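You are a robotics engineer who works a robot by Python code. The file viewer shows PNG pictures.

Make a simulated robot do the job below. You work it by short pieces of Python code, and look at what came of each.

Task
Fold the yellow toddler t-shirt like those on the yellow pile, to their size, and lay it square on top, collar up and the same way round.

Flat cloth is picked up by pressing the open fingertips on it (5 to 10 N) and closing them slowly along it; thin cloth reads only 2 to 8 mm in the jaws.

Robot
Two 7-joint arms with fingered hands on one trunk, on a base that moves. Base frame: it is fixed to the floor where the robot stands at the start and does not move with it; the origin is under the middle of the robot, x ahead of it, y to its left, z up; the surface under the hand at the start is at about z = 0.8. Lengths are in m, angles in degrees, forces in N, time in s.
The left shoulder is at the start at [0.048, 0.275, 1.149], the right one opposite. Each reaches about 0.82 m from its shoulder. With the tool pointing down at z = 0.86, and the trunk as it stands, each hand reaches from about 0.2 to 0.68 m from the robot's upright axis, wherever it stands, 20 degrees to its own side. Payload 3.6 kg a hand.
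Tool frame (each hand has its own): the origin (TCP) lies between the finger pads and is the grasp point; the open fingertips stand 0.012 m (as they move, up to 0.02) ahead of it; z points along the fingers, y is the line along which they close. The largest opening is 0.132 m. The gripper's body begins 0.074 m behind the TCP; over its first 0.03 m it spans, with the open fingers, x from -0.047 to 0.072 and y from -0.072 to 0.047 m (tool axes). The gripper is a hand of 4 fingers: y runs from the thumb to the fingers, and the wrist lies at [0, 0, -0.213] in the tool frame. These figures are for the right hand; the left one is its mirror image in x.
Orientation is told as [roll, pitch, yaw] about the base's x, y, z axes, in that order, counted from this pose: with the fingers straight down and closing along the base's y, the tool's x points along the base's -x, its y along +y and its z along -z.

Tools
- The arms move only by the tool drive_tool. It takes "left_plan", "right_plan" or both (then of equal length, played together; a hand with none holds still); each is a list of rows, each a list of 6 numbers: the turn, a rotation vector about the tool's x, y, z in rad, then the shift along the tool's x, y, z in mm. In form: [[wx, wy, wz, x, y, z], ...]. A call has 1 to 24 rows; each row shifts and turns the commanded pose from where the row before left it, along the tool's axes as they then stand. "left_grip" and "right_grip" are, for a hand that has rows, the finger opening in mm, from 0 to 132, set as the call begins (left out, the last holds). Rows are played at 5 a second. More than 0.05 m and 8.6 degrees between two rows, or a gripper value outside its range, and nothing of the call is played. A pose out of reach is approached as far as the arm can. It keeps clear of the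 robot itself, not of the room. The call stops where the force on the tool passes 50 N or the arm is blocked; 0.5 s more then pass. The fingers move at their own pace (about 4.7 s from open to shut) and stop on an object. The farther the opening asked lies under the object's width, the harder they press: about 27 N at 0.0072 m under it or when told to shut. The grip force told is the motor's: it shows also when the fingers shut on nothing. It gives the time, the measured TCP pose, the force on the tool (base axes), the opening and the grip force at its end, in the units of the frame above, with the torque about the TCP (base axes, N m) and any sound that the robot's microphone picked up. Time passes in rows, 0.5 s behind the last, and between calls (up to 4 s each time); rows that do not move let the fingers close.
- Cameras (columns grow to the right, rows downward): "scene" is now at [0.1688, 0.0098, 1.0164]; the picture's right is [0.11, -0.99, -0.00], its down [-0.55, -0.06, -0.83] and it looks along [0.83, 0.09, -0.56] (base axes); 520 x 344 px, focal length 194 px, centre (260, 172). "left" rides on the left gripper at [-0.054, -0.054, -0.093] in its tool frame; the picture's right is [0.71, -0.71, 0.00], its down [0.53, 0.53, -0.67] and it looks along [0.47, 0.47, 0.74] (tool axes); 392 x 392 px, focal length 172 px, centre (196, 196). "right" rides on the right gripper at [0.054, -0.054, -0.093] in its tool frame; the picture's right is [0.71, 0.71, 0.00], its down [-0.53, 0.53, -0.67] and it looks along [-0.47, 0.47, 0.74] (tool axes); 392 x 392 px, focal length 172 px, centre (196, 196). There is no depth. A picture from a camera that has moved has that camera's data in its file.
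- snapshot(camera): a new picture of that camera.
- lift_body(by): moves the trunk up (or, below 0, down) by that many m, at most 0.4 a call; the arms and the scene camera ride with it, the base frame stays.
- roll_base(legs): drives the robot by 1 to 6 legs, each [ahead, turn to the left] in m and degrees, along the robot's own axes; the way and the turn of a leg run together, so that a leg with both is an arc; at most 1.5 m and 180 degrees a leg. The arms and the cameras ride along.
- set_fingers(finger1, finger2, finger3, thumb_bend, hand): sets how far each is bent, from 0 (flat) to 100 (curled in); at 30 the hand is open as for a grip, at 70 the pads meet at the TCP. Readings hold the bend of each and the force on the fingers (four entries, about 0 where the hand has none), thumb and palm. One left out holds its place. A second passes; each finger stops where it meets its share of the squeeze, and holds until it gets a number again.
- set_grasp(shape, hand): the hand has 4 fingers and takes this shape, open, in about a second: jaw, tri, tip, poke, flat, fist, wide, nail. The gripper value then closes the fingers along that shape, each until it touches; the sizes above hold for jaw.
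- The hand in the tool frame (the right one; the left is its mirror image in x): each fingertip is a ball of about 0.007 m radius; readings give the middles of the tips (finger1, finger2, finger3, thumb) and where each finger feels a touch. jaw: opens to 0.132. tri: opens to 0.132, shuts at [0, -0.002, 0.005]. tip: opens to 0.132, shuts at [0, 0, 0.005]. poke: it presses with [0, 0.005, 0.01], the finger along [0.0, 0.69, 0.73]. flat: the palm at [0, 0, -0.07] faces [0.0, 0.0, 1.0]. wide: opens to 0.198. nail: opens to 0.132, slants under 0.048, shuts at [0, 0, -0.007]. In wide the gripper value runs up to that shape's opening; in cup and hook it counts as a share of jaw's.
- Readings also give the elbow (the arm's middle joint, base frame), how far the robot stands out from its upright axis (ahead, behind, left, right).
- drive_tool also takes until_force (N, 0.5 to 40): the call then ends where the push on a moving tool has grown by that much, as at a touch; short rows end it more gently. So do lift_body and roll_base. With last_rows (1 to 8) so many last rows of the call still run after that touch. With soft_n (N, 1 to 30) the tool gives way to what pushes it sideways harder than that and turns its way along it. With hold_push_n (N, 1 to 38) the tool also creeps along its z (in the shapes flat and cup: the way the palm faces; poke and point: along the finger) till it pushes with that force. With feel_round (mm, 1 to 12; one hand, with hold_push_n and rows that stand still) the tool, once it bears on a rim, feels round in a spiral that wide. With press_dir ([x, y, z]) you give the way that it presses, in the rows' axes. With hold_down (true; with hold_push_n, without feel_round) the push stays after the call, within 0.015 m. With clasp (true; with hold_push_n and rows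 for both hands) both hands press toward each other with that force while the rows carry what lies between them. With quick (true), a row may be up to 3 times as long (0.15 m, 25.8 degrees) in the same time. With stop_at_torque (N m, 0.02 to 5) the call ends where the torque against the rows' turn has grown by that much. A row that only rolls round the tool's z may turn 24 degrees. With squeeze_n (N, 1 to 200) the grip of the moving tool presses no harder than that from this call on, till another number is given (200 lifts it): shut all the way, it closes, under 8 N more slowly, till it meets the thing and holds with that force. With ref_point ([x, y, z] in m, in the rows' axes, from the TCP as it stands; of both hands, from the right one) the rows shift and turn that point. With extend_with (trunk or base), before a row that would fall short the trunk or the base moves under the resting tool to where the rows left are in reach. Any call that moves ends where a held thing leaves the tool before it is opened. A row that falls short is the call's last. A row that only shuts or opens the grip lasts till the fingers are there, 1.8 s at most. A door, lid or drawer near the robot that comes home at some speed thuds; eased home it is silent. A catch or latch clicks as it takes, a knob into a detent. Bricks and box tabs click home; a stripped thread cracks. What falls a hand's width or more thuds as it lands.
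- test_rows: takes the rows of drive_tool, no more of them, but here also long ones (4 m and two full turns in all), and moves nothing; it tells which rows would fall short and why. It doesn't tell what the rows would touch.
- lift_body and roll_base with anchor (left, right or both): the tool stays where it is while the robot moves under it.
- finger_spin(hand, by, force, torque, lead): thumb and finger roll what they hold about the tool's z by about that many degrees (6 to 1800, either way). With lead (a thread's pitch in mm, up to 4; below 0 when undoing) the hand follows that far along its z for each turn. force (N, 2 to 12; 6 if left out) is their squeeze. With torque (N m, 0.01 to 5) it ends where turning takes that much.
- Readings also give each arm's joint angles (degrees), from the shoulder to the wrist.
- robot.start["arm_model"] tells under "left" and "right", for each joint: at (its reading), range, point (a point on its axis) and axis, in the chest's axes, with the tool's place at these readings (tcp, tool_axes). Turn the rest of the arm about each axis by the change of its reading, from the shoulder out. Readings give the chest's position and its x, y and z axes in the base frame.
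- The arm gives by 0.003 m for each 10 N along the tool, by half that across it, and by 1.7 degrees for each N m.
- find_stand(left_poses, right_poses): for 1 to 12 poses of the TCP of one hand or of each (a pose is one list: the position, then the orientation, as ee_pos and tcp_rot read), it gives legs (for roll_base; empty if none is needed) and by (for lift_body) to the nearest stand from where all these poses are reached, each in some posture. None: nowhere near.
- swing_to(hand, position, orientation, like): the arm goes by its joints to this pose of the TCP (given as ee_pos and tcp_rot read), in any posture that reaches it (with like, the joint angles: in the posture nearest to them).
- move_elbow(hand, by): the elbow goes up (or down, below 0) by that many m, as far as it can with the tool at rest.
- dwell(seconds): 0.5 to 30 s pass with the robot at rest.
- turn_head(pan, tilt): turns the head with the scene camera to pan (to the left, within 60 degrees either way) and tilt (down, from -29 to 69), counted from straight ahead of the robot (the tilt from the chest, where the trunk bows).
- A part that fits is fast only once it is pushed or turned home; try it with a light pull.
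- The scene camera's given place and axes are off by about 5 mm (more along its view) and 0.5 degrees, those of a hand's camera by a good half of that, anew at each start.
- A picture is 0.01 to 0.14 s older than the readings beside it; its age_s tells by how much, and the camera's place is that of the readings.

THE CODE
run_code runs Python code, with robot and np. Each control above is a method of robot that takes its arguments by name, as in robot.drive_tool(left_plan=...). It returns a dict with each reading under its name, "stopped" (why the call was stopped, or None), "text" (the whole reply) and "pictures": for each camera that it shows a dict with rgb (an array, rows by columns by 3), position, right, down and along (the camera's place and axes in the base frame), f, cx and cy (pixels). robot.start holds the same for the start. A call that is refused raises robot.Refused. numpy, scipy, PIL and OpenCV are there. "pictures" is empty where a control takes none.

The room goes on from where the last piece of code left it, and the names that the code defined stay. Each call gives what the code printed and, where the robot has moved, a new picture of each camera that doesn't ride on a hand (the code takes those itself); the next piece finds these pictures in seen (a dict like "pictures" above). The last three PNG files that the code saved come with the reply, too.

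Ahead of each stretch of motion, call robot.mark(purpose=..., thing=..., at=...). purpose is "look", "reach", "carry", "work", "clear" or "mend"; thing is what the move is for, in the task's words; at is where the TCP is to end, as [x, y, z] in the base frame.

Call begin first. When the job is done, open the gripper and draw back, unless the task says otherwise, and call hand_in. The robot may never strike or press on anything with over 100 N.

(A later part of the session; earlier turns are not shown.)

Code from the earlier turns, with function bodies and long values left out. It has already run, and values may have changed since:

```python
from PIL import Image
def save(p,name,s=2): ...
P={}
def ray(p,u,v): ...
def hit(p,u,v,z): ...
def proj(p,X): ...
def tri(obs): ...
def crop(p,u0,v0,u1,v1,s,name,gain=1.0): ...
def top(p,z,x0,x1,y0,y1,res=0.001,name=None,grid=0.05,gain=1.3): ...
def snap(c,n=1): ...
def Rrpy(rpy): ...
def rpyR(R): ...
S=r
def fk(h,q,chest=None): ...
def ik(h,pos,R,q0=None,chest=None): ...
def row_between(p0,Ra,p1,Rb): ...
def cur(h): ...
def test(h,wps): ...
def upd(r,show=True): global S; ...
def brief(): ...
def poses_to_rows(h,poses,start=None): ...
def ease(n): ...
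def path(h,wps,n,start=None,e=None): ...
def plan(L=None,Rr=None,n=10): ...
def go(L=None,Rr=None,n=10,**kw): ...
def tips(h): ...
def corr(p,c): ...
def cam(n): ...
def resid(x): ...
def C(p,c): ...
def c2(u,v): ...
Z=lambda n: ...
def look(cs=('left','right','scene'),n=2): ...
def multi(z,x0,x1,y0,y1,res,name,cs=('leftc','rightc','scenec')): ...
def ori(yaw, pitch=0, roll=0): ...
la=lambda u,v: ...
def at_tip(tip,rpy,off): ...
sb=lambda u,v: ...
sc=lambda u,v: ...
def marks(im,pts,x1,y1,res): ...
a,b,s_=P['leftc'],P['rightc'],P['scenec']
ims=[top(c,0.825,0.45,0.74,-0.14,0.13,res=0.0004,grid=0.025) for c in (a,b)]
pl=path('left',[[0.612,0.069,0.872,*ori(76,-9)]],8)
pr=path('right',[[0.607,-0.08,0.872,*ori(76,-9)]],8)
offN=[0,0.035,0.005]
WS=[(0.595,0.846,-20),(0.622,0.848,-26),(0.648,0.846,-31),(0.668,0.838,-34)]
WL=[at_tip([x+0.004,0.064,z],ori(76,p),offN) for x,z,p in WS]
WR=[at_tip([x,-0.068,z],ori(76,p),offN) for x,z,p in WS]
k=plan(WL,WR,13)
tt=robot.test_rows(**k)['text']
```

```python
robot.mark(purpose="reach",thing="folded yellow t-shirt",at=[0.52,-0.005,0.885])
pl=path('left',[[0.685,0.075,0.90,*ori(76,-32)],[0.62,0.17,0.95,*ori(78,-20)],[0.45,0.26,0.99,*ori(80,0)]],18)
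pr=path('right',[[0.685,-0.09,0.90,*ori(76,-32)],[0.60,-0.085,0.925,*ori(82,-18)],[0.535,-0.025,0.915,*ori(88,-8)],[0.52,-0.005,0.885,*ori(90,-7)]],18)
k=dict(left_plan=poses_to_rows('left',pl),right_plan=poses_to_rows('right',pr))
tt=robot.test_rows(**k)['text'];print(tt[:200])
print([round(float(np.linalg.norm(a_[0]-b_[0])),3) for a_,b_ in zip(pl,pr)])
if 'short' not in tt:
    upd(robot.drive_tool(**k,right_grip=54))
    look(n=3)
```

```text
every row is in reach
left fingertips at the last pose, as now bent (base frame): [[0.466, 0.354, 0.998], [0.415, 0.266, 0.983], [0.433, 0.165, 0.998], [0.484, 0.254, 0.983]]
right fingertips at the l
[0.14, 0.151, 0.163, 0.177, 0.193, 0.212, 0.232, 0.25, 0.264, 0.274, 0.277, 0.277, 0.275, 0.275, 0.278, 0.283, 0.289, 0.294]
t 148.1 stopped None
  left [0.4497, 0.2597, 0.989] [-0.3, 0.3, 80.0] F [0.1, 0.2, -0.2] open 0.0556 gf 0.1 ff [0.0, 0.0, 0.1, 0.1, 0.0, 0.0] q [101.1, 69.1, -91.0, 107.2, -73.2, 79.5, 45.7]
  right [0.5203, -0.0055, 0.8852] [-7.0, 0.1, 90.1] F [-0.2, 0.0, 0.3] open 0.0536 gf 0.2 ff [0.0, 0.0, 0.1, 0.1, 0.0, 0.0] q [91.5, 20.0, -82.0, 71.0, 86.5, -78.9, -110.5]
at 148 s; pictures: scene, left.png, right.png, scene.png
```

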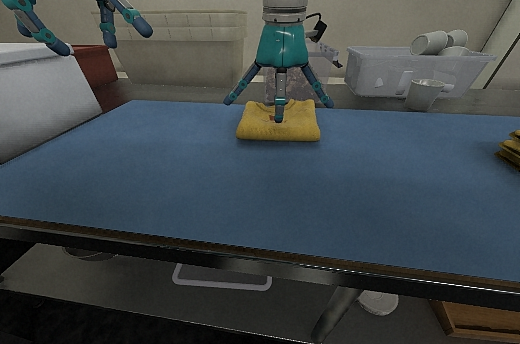

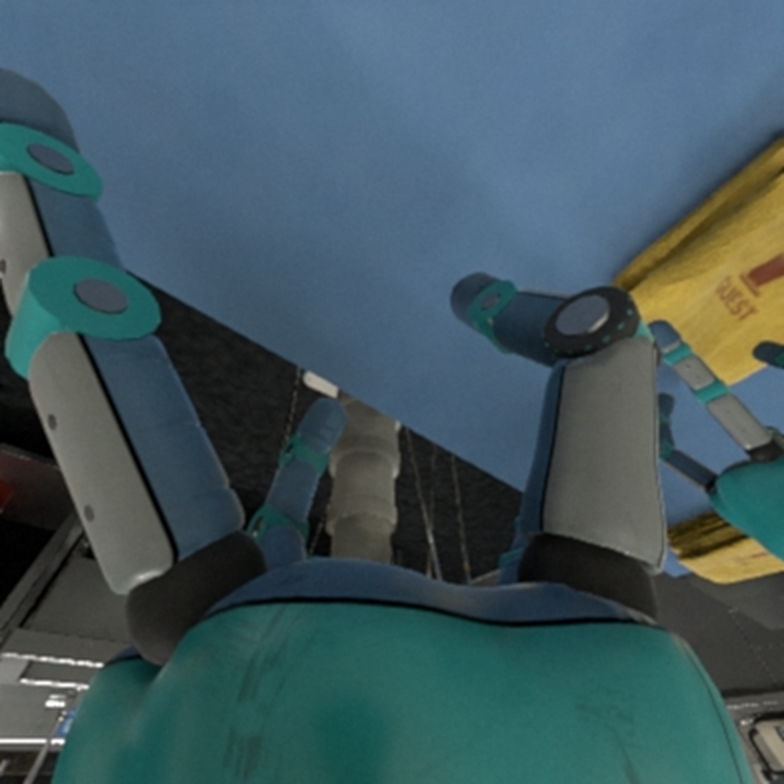

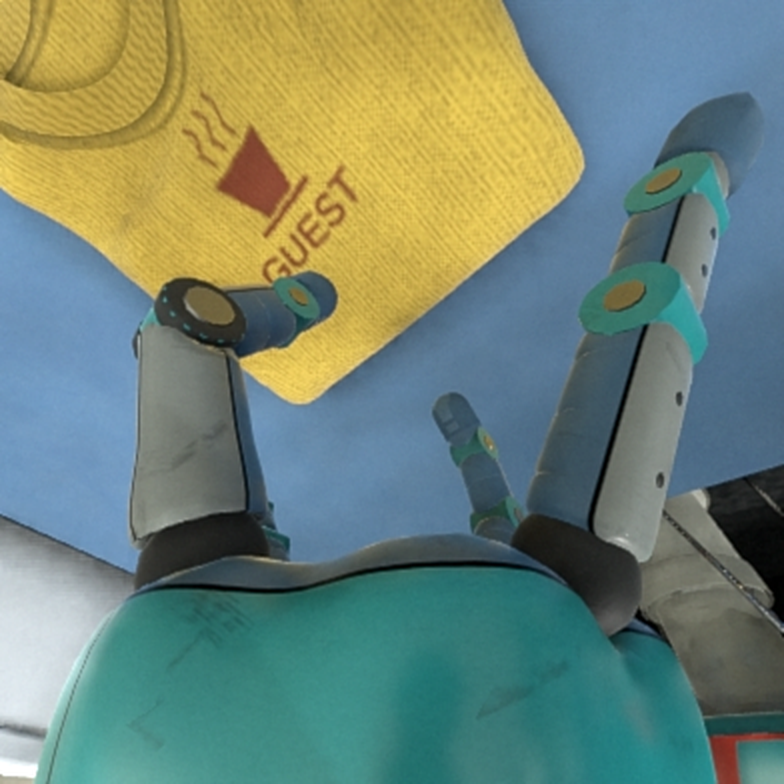

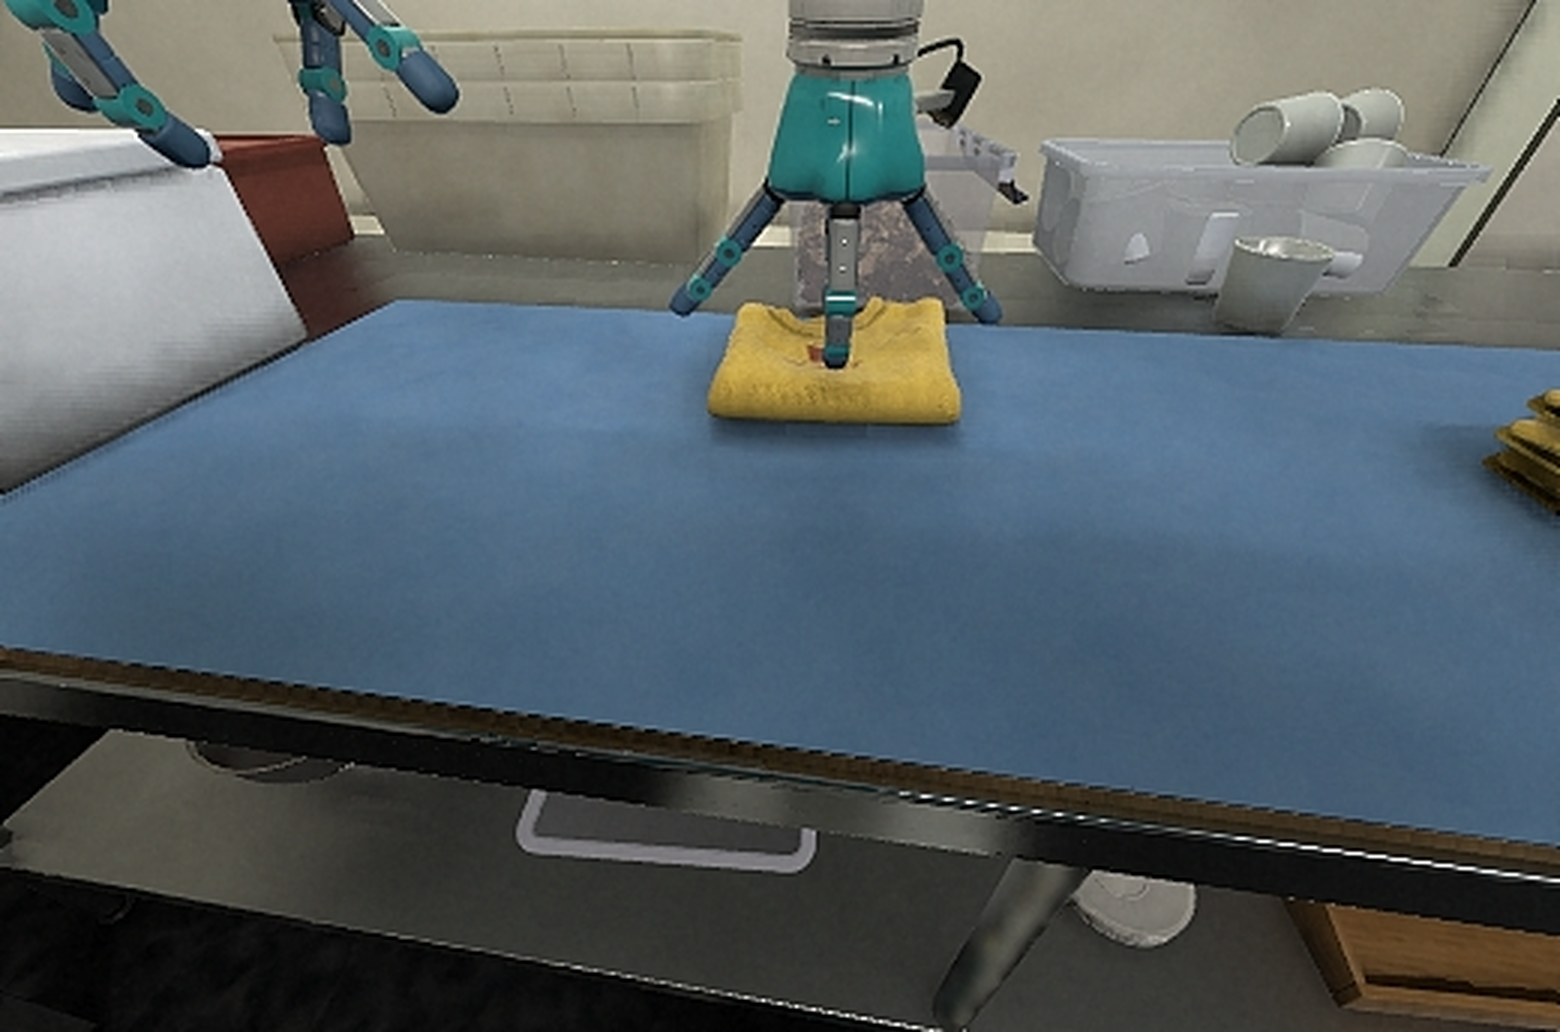

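```python
look(['scene','right','left'],1)
brief()
print(tips('right'))
```

```text
t 148.1 stopped None
  left [0.4497, 0.2597, 0.989] [-0.3, 0.3, 80.0] F [0.1, 0.2, -0.2] open 0.0556 gf 0.1 ff [0.0, 0.0, 0.1, 0.1, 0.0, 0.0] q [101.1, 69.1, -91.0, 107.2, -73.2, 79.5, 45.7]
  right [0.5203, -0.0055, 0.8852] [-7.0, 0.1, 90.1] F [-0.2, 0.0, 0.3] open 0.0536 gf 0.2 ff [0.0, 0.0, 0.1, 0.1, 0.0, 0.0] q [91.5, 20.0, -82.0, 71.0, 86.5, -78.9, -110.5]
[[ 0.51950592 -0.0981921   0.89068497]
 [ 0.4871256  -0.00517327  0.87639079]
 [ 0.51967899  0.09001253  0.8928361 ]
 [ 0.55367551 -0.00544356  0.8841597 ]]
at 148 s; pictures: scene.png, right.png, left.png
```

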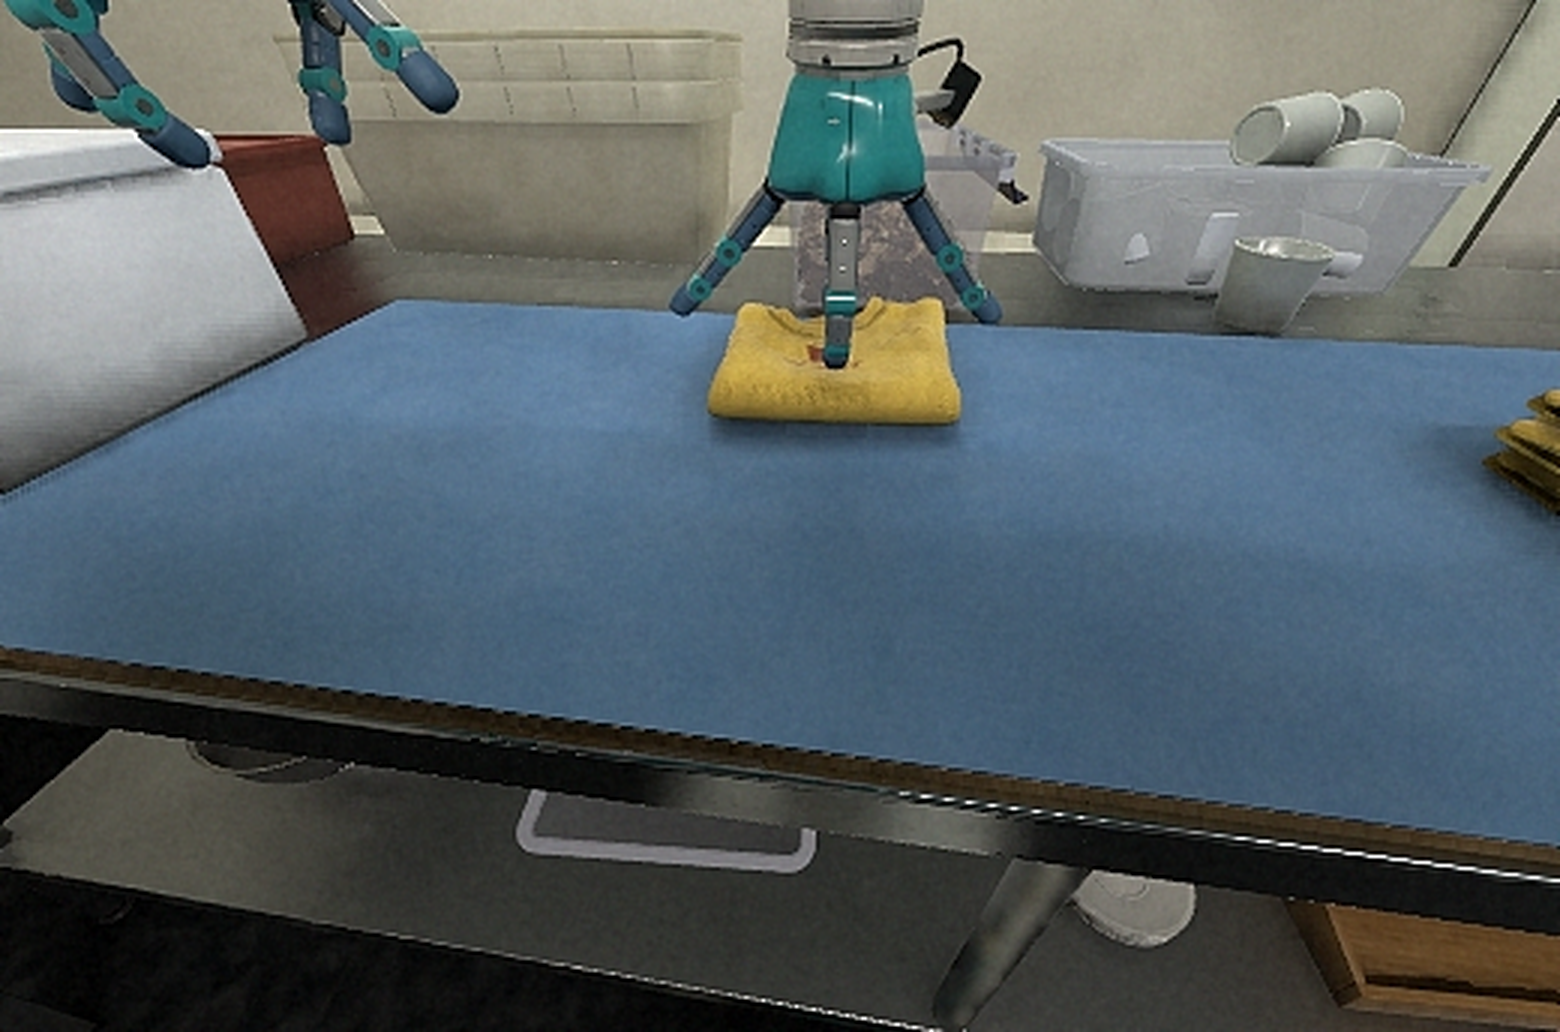

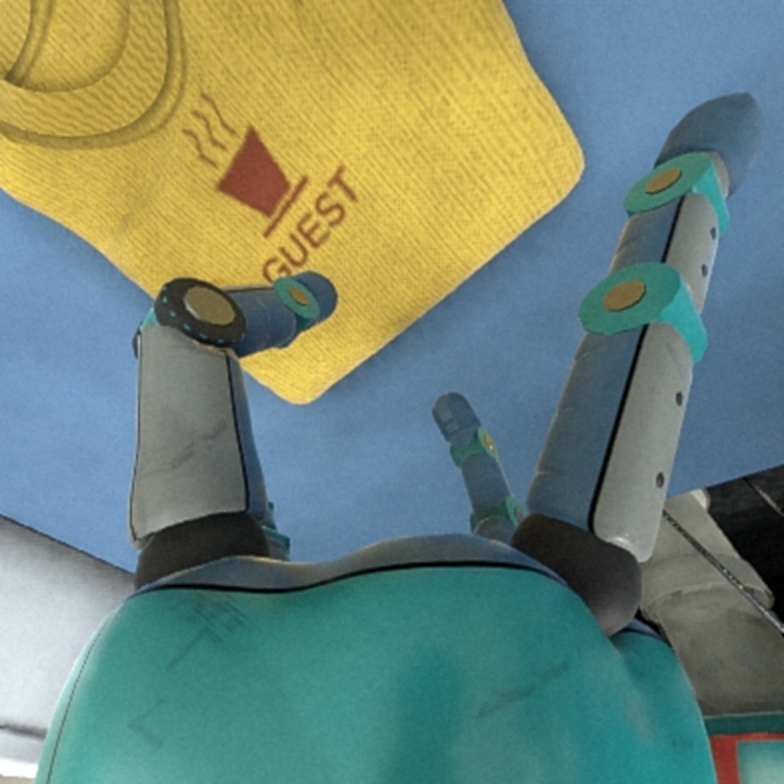

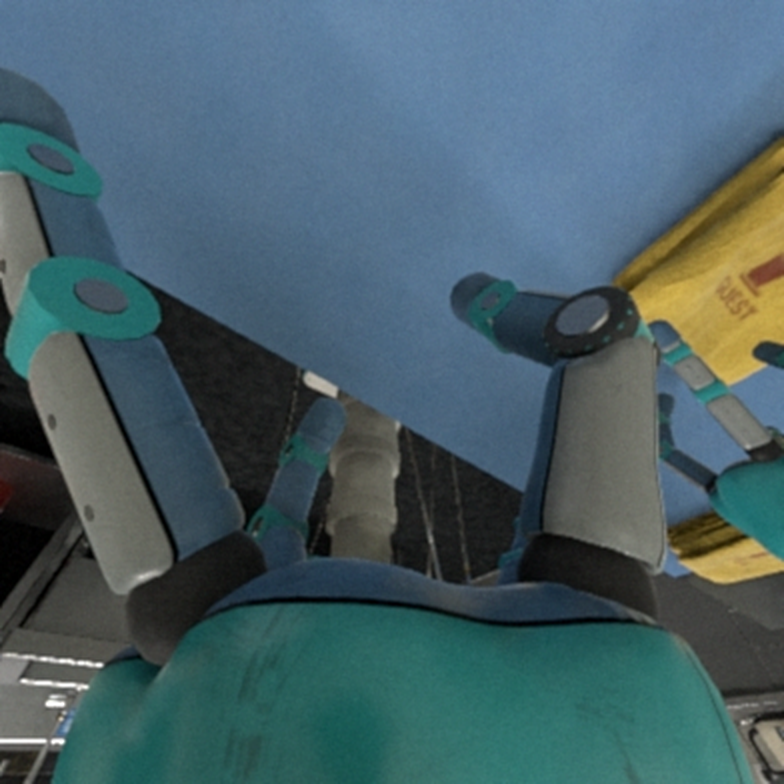

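```python
import inspect
print(test('right',[[0.535,-0.005,0.827]+ori(90,-20),[0.53,-0.005,0.95]+ori(90,-32),[0.51,-0.06,1.07]+ori(90,-40),[0.47,-0.25,1.09]+ori(88,-40),[0.45,-0.485,1.07]+ori(86.5,-40),[0.40,-0.482,0.98]+ori(86.5,-45),[0.335,-0.48,0.885]+ori(86.5,-45)]))
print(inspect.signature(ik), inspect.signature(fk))
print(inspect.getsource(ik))
print(S["right joints allow a turn about the tool's z of"], S['right_elbow'], S['chest position'])
for j in robot.start['arm_model']['right']['joints'] if 'joints' in robot.start['arm_model']['right'] else []: print(j)
```

```text
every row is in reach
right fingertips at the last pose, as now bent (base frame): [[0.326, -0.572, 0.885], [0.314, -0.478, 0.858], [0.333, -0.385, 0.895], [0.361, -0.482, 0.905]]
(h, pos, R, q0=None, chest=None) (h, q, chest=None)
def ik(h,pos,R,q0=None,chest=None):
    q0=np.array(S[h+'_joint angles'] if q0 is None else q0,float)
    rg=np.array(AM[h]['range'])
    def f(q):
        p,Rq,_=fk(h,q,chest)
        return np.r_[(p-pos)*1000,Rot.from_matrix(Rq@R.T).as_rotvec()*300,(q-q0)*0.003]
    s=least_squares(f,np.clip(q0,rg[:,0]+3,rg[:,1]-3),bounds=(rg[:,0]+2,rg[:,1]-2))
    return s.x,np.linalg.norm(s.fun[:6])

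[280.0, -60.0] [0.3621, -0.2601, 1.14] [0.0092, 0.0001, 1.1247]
at 148 s; pictures: scene
```

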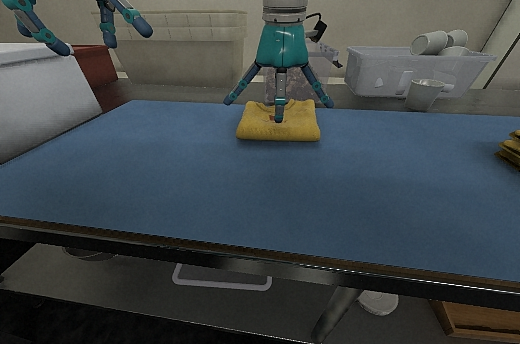

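```python
robot.mark(purpose="reach",thing="folded yellow t-shirt, fold edge",at=[0.52,-0.005,0.826])
F0=np.array(S['right_force']);M0=np.array(S['right_moment'])
go(Rr=[[0.519,-0.005,0.834]+ori(90,-8)],n=5)
brief()
upd(robot.drive_tool(right_plan=Z(5),hold_push_n=6))
brief();print(tips('right'));print(np.array(S['right_force'])-F0,np.array(S['right_moment'])-M0)
print(S['text'][-900:])
look(['scene','right','left'],1)
```

```text
t 149.6 stopped None
  left [0.45, 0.26, 0.9885] [-0.4, 0.1, 80.0] F [-0.1, -0.2, -0.1] open 0.0556 gf 0.1 ff [0.0, 0.0, 0.0, 0.0, 0.0, 0.0] q [101.1, 69.0, -91.1, 107.3, -73.5, 79.5, 45.8]
  right [0.5185, -0.0053, 0.8341] [-7.8, 0.0, 90.1] F [-0.2, 0.0, 0.5] open 0.0536 gf 0.1 ff [0.0, 0.0, 0.0, 0.0, 0.0, 0.1] q [87.0, 17.9, -84.4, 69.7, 81.9, -74.6, -109.5]
t 149.6 stopped None
  left [0.45, 0.26, 0.9885] [-0.4, 0.1, 80.0] F [-0.1, -0.2, -0.1] open 0.0556 gf 0.1 ff [0.0, 0.0, 0.0, 0.0, 0.0, 0.0] q [101.1, 69.0, -91.1, 107.3, -73.5, 79.5, 45.8]
  right [0.5185, -0.0053, 0.8341] [-7.8, 0.0, 90.1] F [-0.2, 0.0, 0.5] open 0.0536 gf 0.1 ff [0.0, 0.0, 0.0, 0.0, 0.0, 0.1] q [87.0, 17.9, -84.4, 69.7, 81.9, -74.6, -109.5]
t 151.1 stopped None
  left [0.4495, 0.2598, 0.9886] [-0.4, 0.1, 80.0] F [0.0, -0.2, -0.2] open 0.0556 gf 0.0 ff [0.0, 0.0, 0.0, 0.0, 0.0, 0.0] q [101.1, 69.0, -91.1, 107.3, -73.5, 79.5, 45.8]
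  right [0.5192, -0.0046, 0.827] [-7.6, 0.0, 90.2] F [-1.5, -0.9, 5.7] open 0.0548 gf 0.1 ff [0.0, 4.9, 0.0, 0.1, 0.0, 0.0] q [86.3, 17.1, -84.6, 68.4, 81.6, -74.2, -110.3]
t 151.1 stopped None
  left [0.4495, 0.2598, 0.9886] [-0.4, 0.1, 80.0] F [0.0, -0.2, -0.2] open 0.0556 gf 0.0 ff [0.0, 0.0, 0.0, 0.0, 0.0, 0.0] q [101.1, 69.0, -91.1, 107.3, -73.5, 79.5, 45.8]
  right [0.5192, -0.0046, 0.827] [-7.6, 0.0, 90.2] F [-1.5, -0.9, 5.7] open 0.0548 gf 0.1 ff [0.0, 4.9, 0.0, 0.1, 0.0, 0.0] q [86.3, 17.1, -84.6, 68.4, 81.6, -74.2, -110.3]
[[ 0.51851204 -0.09730297  0.83231289]
 [ 0.48660905 -0.00461376  0.8187169 ]
 [ 0.51833065  0.09089755  0.83479761]
 [ 0.55372695 -0.00427948  0.82605826]]
[-1.3 -0.9  5.4] [-0.04  0.16  0.01]
rot: [-7.6, 0.0, 90.2]
right_force: [-1.5, -0.9, 5.7]
right_mean force: [-0.7, -0.31, 2.92]
right_moment: [-0.04, 0.14, 0.0]
right_opening: 0.0548
right_grasp_force: 0.1
right_shape: tip
right_bend: [9.0, 54.0, 6.0, 54.0]
right_finger forces: [0.0, 4.9, 0.0, 0.1, 0.0, 0.0]
right_fingertips: [[0.0927, 0.0003, -0.0054], [-0.0001, 0.0334, 0.0039], [-0.0955, -0.0005, -0.0078], [-0.0002, -0.0341, 0.0055]]
right_touch: [-, [0.0012, 0.0326, 0.012], -, -]
right_joint angles: [86.3, 17.1, -84.6, 68.4, 81.6, -74.2, -110.3]
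right_elbow: [0.3589, -0.2539, 1.105]
right joints allow a turn about the tool's z of: [310.0, -60.0]
trunk travel left (down, up): [-0.402, 0.274]
robot x, y, heading: [0.0007, 0.0013, 0.0]
stands out: [0.58, 0.25, 0.56, 0.35]
chest position: [0.0084, -0.0001, 1.1244]
chest axes: [[0.9993, 0.0, -0.0378], [0.0, 1.0, 0.0001], [0.0378, -0.0001, 0.9993]]
head pan, tilt: [4.0, 37.9]
at 151 s; pictures: scene, scene.png, right.png, left.png
```

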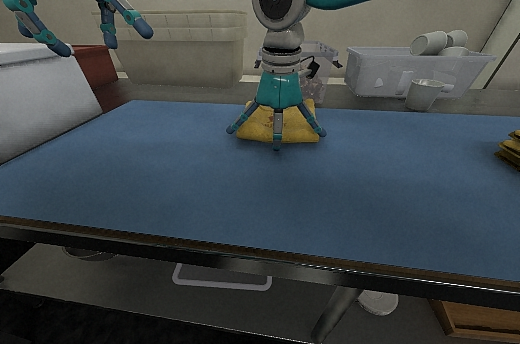

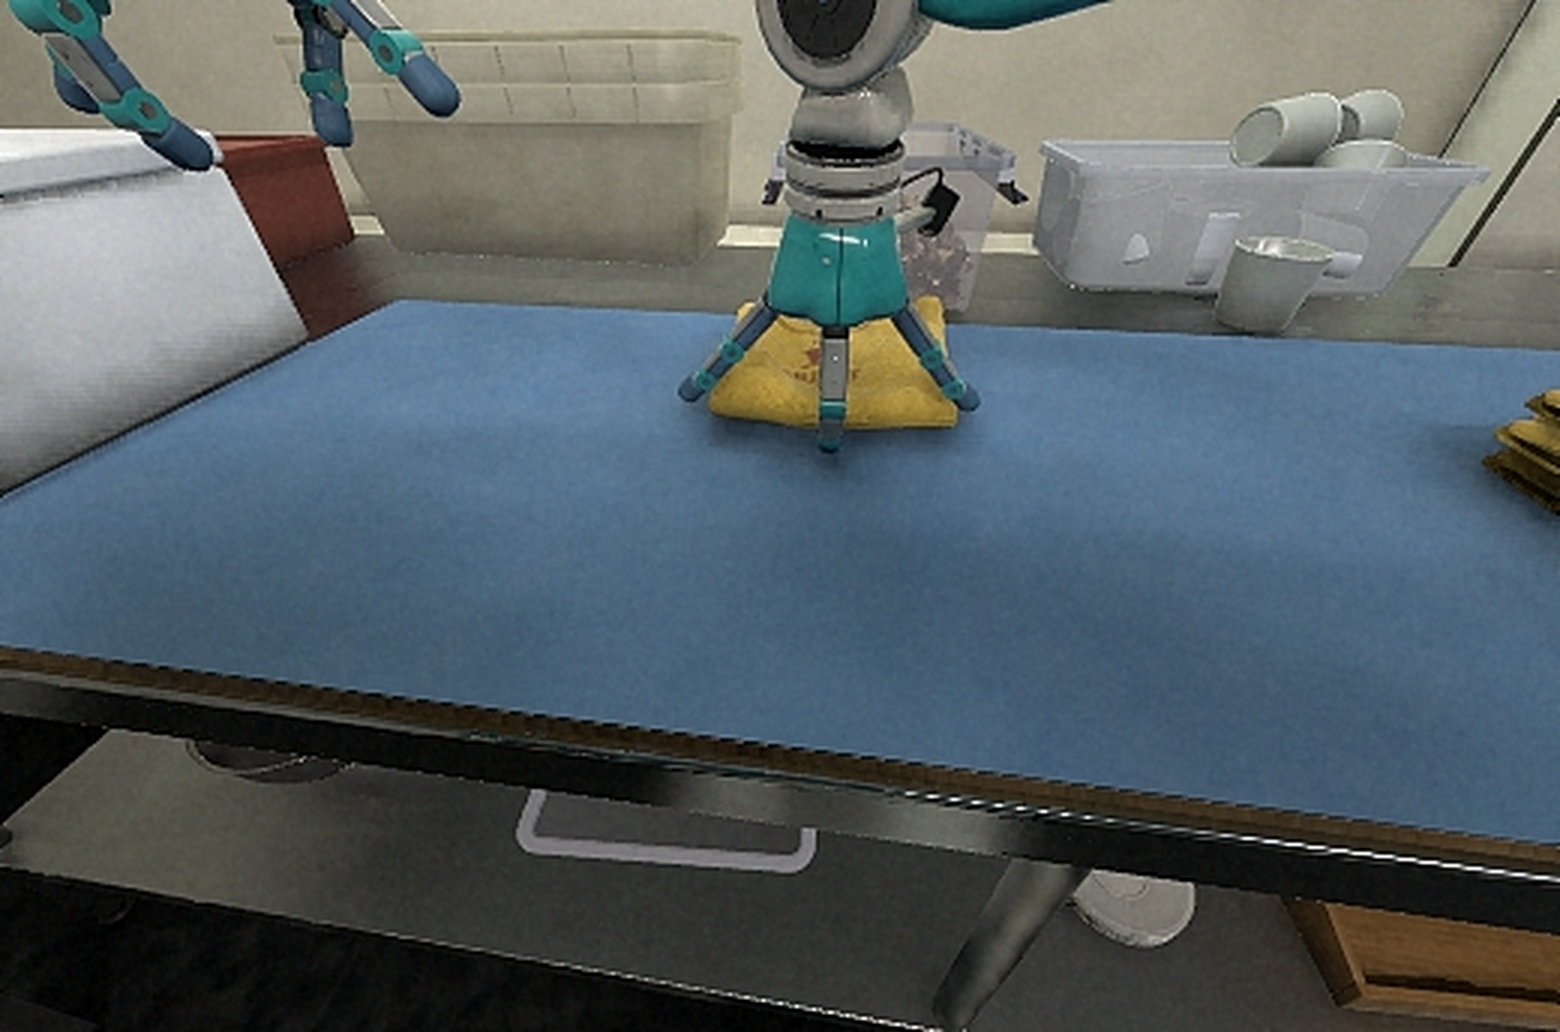

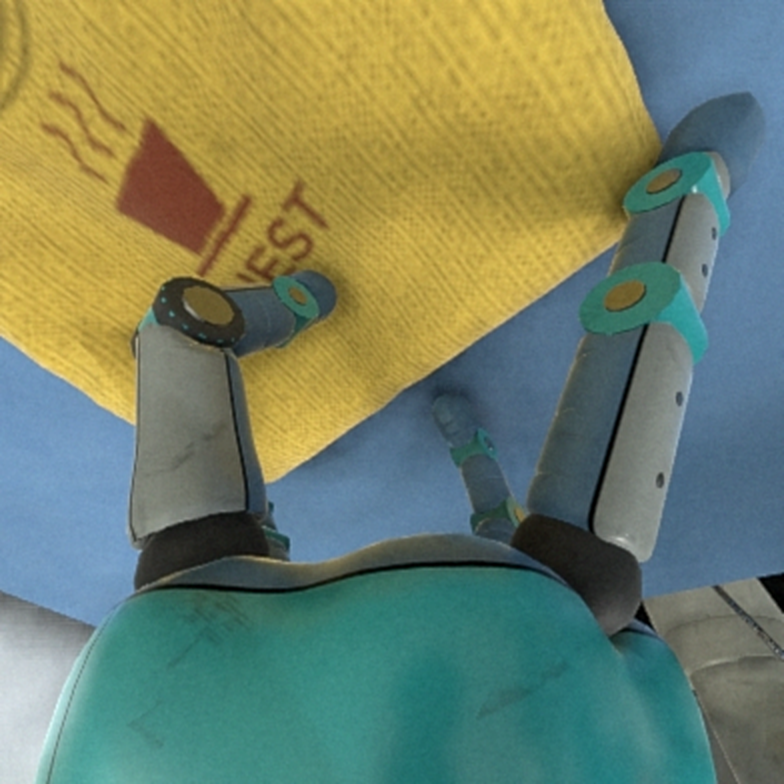

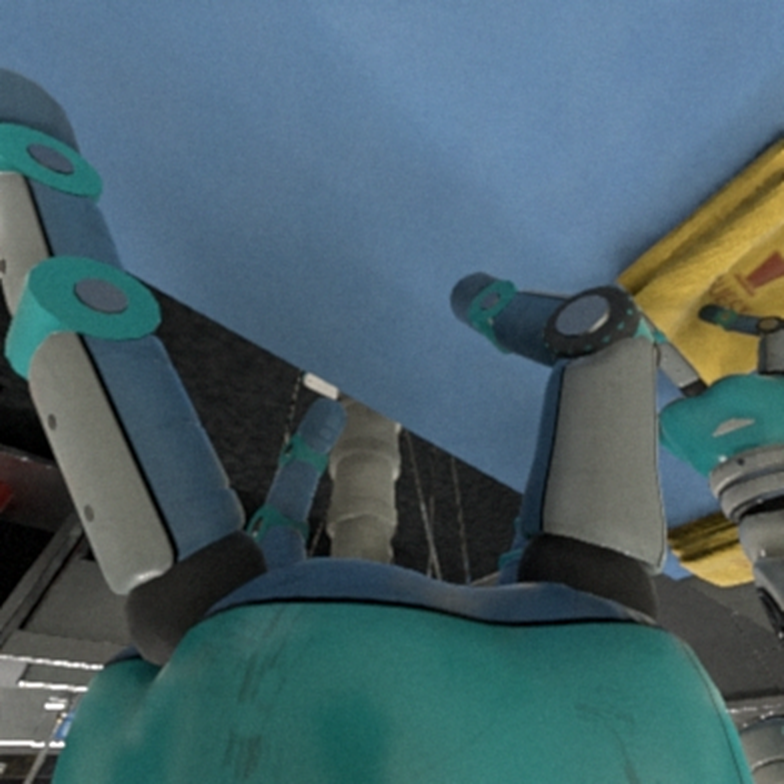

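```python
p,R=cur('right')
d=np.array([0.0013,0,-0.00035])
rows=[[0,0,0]+[float(v) for v in (R.T@d)*1000] for i in range(9)]+Z(1)
upd(robot.drive_tool(right_plan=rows,right_grip=0,hold_push_n=6,squeeze_n=14))
print(S['clock'],S['stopped'],S['right_ee_pos'],S['right_opening'],S['right_grasp_force'],S['right_finger forces'],S['right_force'],S['right_bend'])
robot.mark(purpose="carry",thing="folded yellow t-shirt",at=[0.335,-0.48,0.885])
go(Rr=[[0.533,-0.005,0.87]+ori(90,-18),[0.535,-0.005,0.925]+ori(90,-30)],n=7)
print(S['right_bend']);print(tips('right'))
look(['scene','right','left'],1)
```

```text
t 153.6 stopped None
  left [0.4495, 0.2599, 0.9887] [-0.4, 0.1, 80.0] F [-0.1, -0.2, -0.1] open 0.0556 gf 0.0 ff [0.1, 0.0, 0.0, 0.1, 0.1, 0.1] q [101.1, 69.0, -91.1, 107.3, -73.5, 79.5, 45.8]
  right [0.5313, -0.0047, 0.8261] [-7.9, 0.0, 90.1] F [-1.0, -0.3, 4.8] open 0.0104 gf 0.0 ff [0.0, 0.1, 0.1, 0.0, 0.0, 0.0] q [86.2, 15.9, -84.3, 64.7, 81.8, -73.9, -112.8]
153.6 None [0.5313, -0.0047, 0.8261] 0.0104 0.0 [0.0, 0.1, 0.1, 0.0, 0.0, 0.0] [-1.0, -0.3, 4.8] [9.0, 66.0, 7.0, 66.0]
t 155.8 stopped None
  left [0.45, 0.2599, 0.9885] [-0.4, 0.1, 80.0] F [0.0, -0.1, 0.0] open 0.0556 gf 0.0 ff [0.0, 0.0, 0.0, 0.1, 0.1, 0.1] q [101.1, 69.0, -91.1, 107.3, -73.5, 79.5, 45.8]
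  right [0.5347, -0.0057, 0.9229] [-30.1, 0.2, 89.8] F [-0.2, 0.3, 0.4] open 0.0028 gf 14.0 ff [0.0, 0.0, 0.0, 0.1, 0.0, 0.0] q [95.3, 25.1, -85.7, 89.7, 64.5, -75.9, -90.2]
[20.0, 71.0, 19.0, 66.0]
[[ 0.53576911 -0.08590907  0.92165026]
 [ 0.53705046 -0.0054321   0.9160543 ]
 [ 0.53517908  0.07659508  0.92168364]
 [ 0.54650168 -0.00553709  0.92407637]]
at 156 s; pictures: scene, scene.png, right.png, left.png
```

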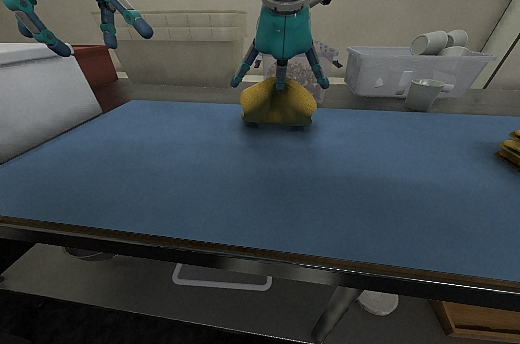

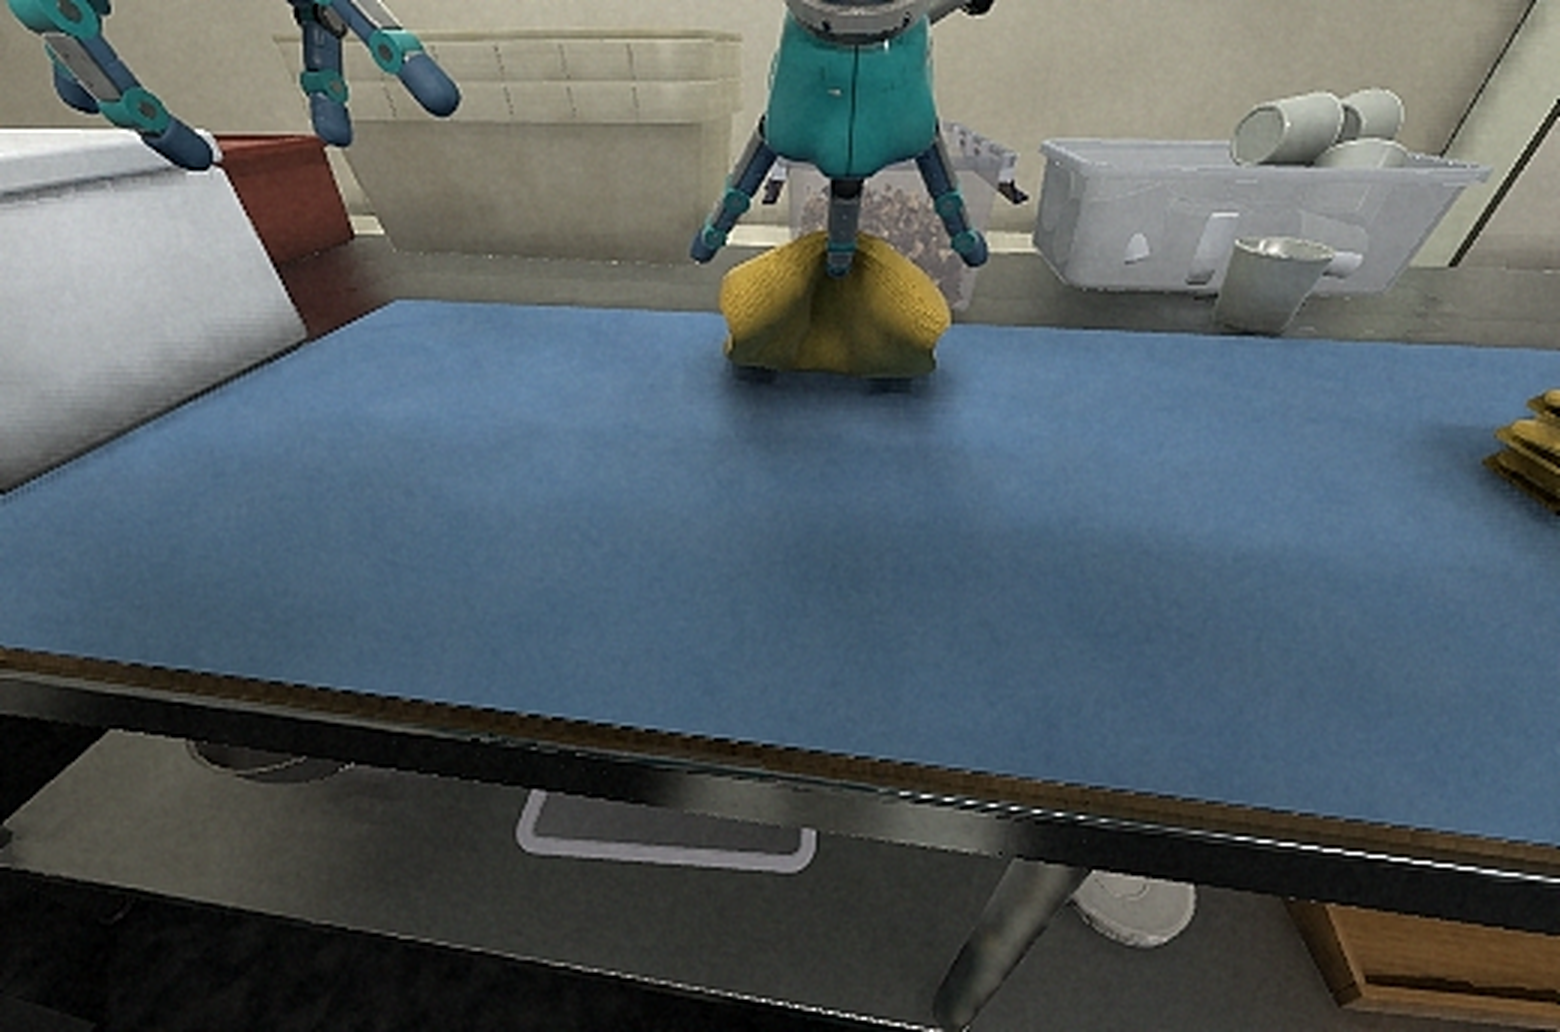

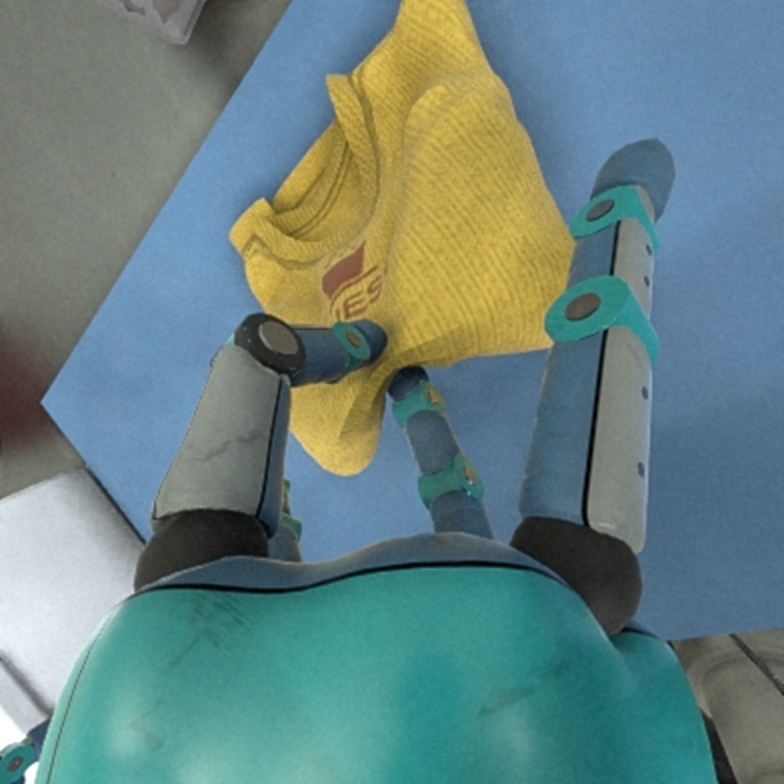

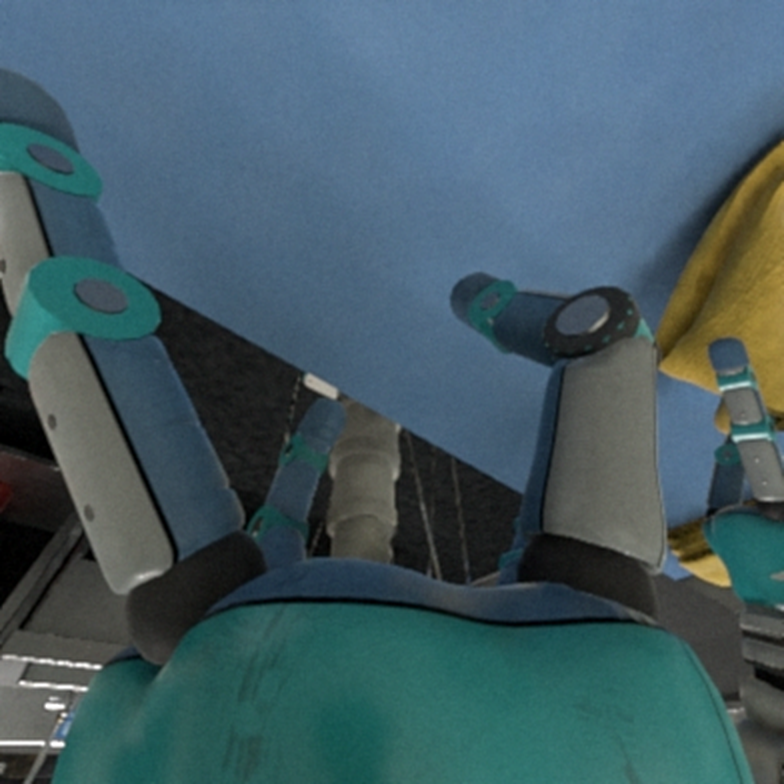

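```python
upd(robot.lift_body(by=0.17))
look(['scene','right','left'],1)
print(tips('right'))
```

```text
t 158.4 stopped None
  left [0.4507, 0.2593, 1.1582] [-0.3, 0.1, 79.9] F [0.0, 0.0, -0.2] open 0.0556 gf 0.1 ff [0.0, 0.0, 0.0, 0.0, 0.0, 0.0] q [82.8, 65.2, -68.6, 104.9, -81.4, 91.9, 47.4]
  right [0.5349, -0.0051, 1.0918] [-29.9, 0.3, 89.9] F [-0.3, 0.2, 0.5] open 0.0028 gf 13.8 ff [0.1, 0.0, 0.1, 0.0, 0.0, 0.0] q [86.8, 22.9, -77.1, 87.3, 58.8, -81.8, -95.5]
[[ 0.53610374 -0.08530916  1.09068555]
 [ 0.53722606 -0.00483994  1.08494567]
 [ 0.53591288  0.0747872   1.08946149]
 [ 0.54670542 -0.00491466  1.09293481]]
at 160 s; pictures: scene, scene.png, right.png, left.png
```

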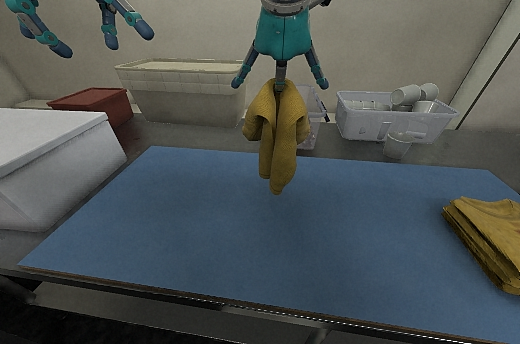

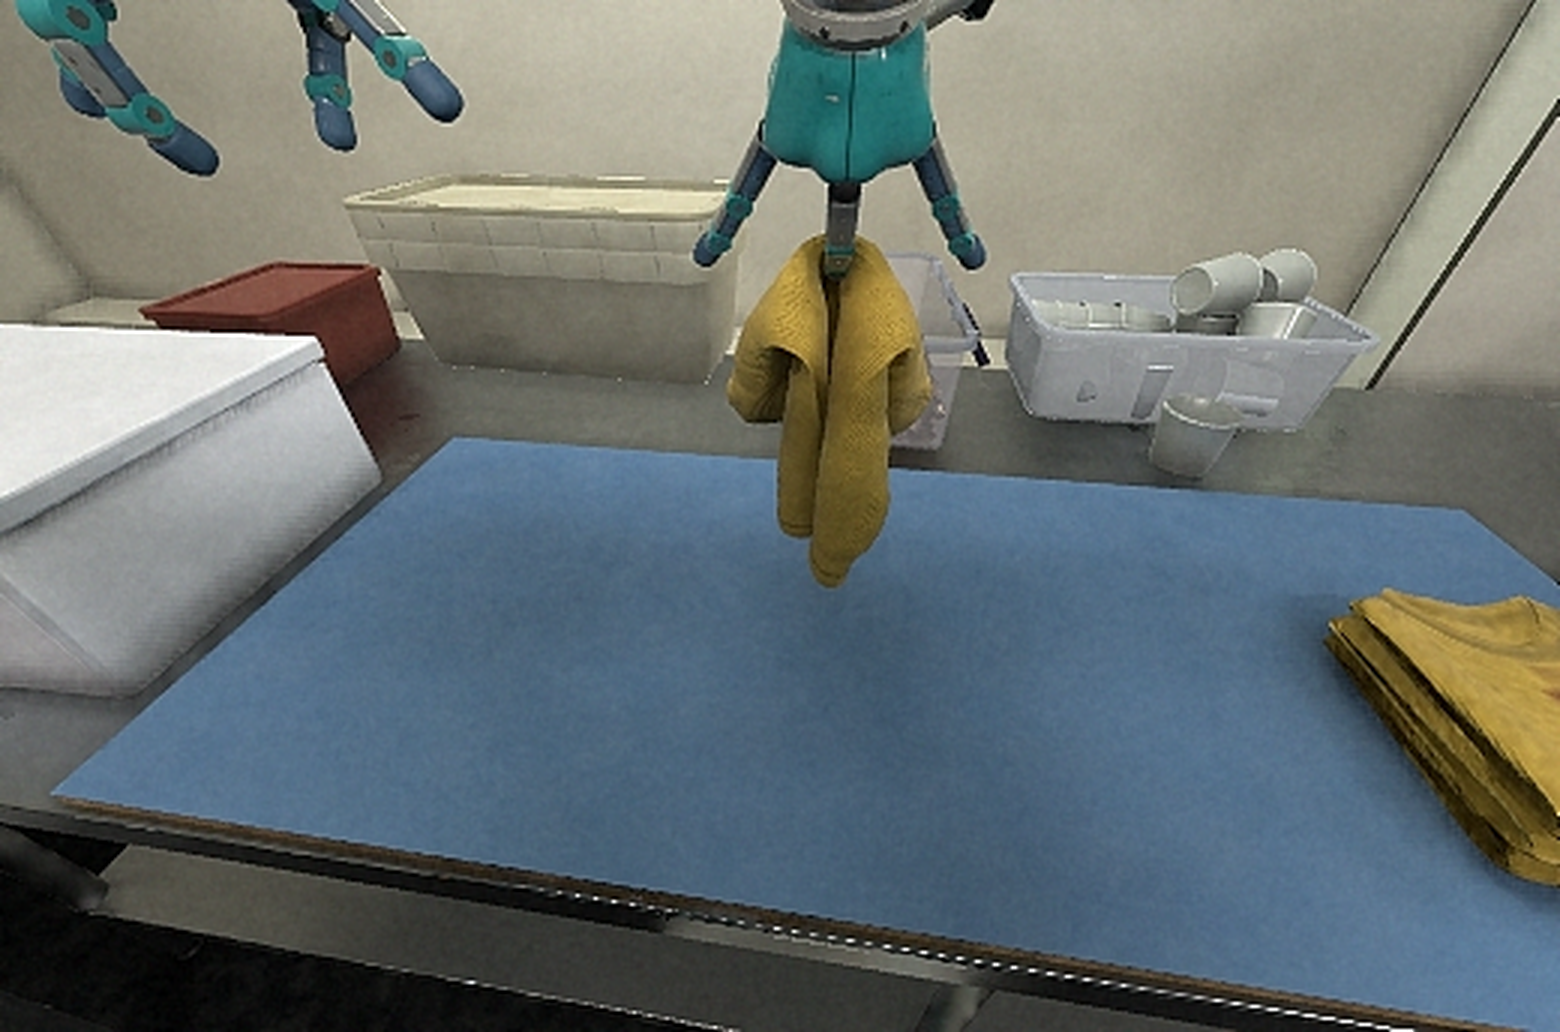

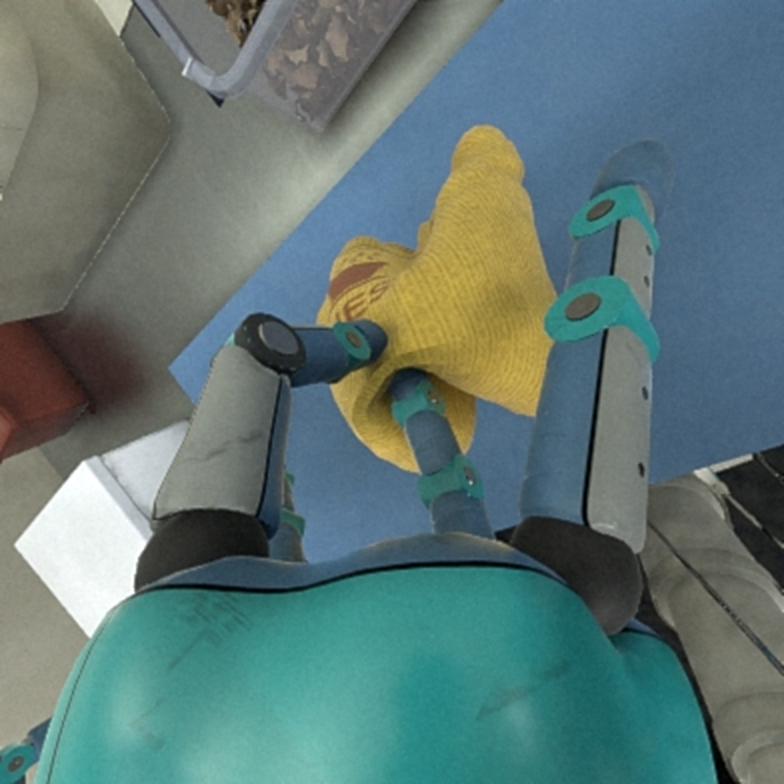

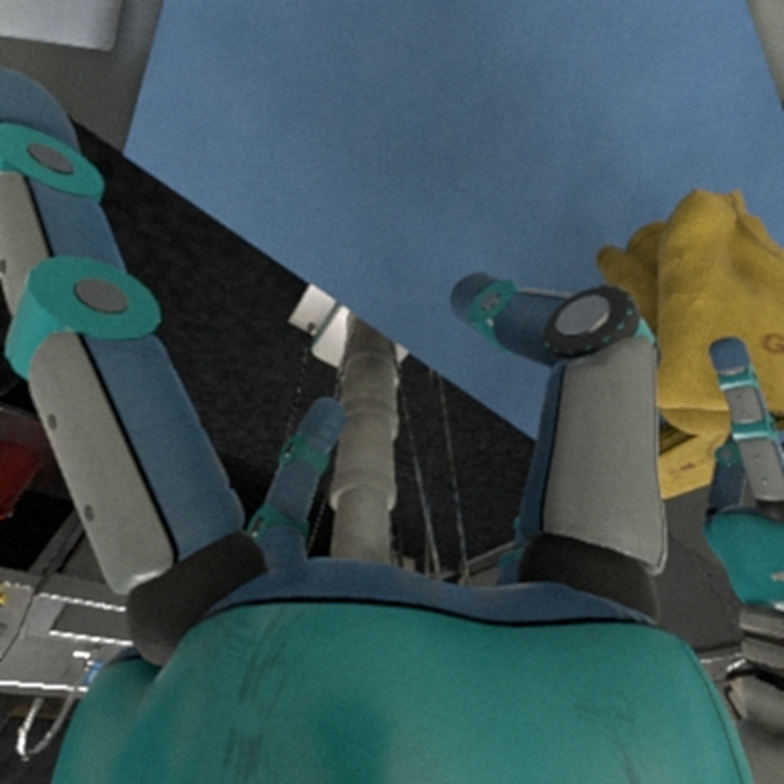

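```python
look(['scene','right','left'],4)
crop(P['scenec'],220,60,340,210,7,'a.png',1.9)
crop(P['leftc'],280,80,392,270,6,'b.png',1.6)
crop(P['rightc'],140,50,300,250,5,'c.png',1.2)
for k in ['scenec','leftc','rightc']: print(k,P[k]['position'])
```

```text
scenec [0.15482519 0.00658579 1.18743353]
leftc [0.50978571 0.30168736 1.24984413]
rightc [ 0.53173228 -0.0594621   1.20187277]
at 160 s; pictures: a.png, b.png, c.png
```

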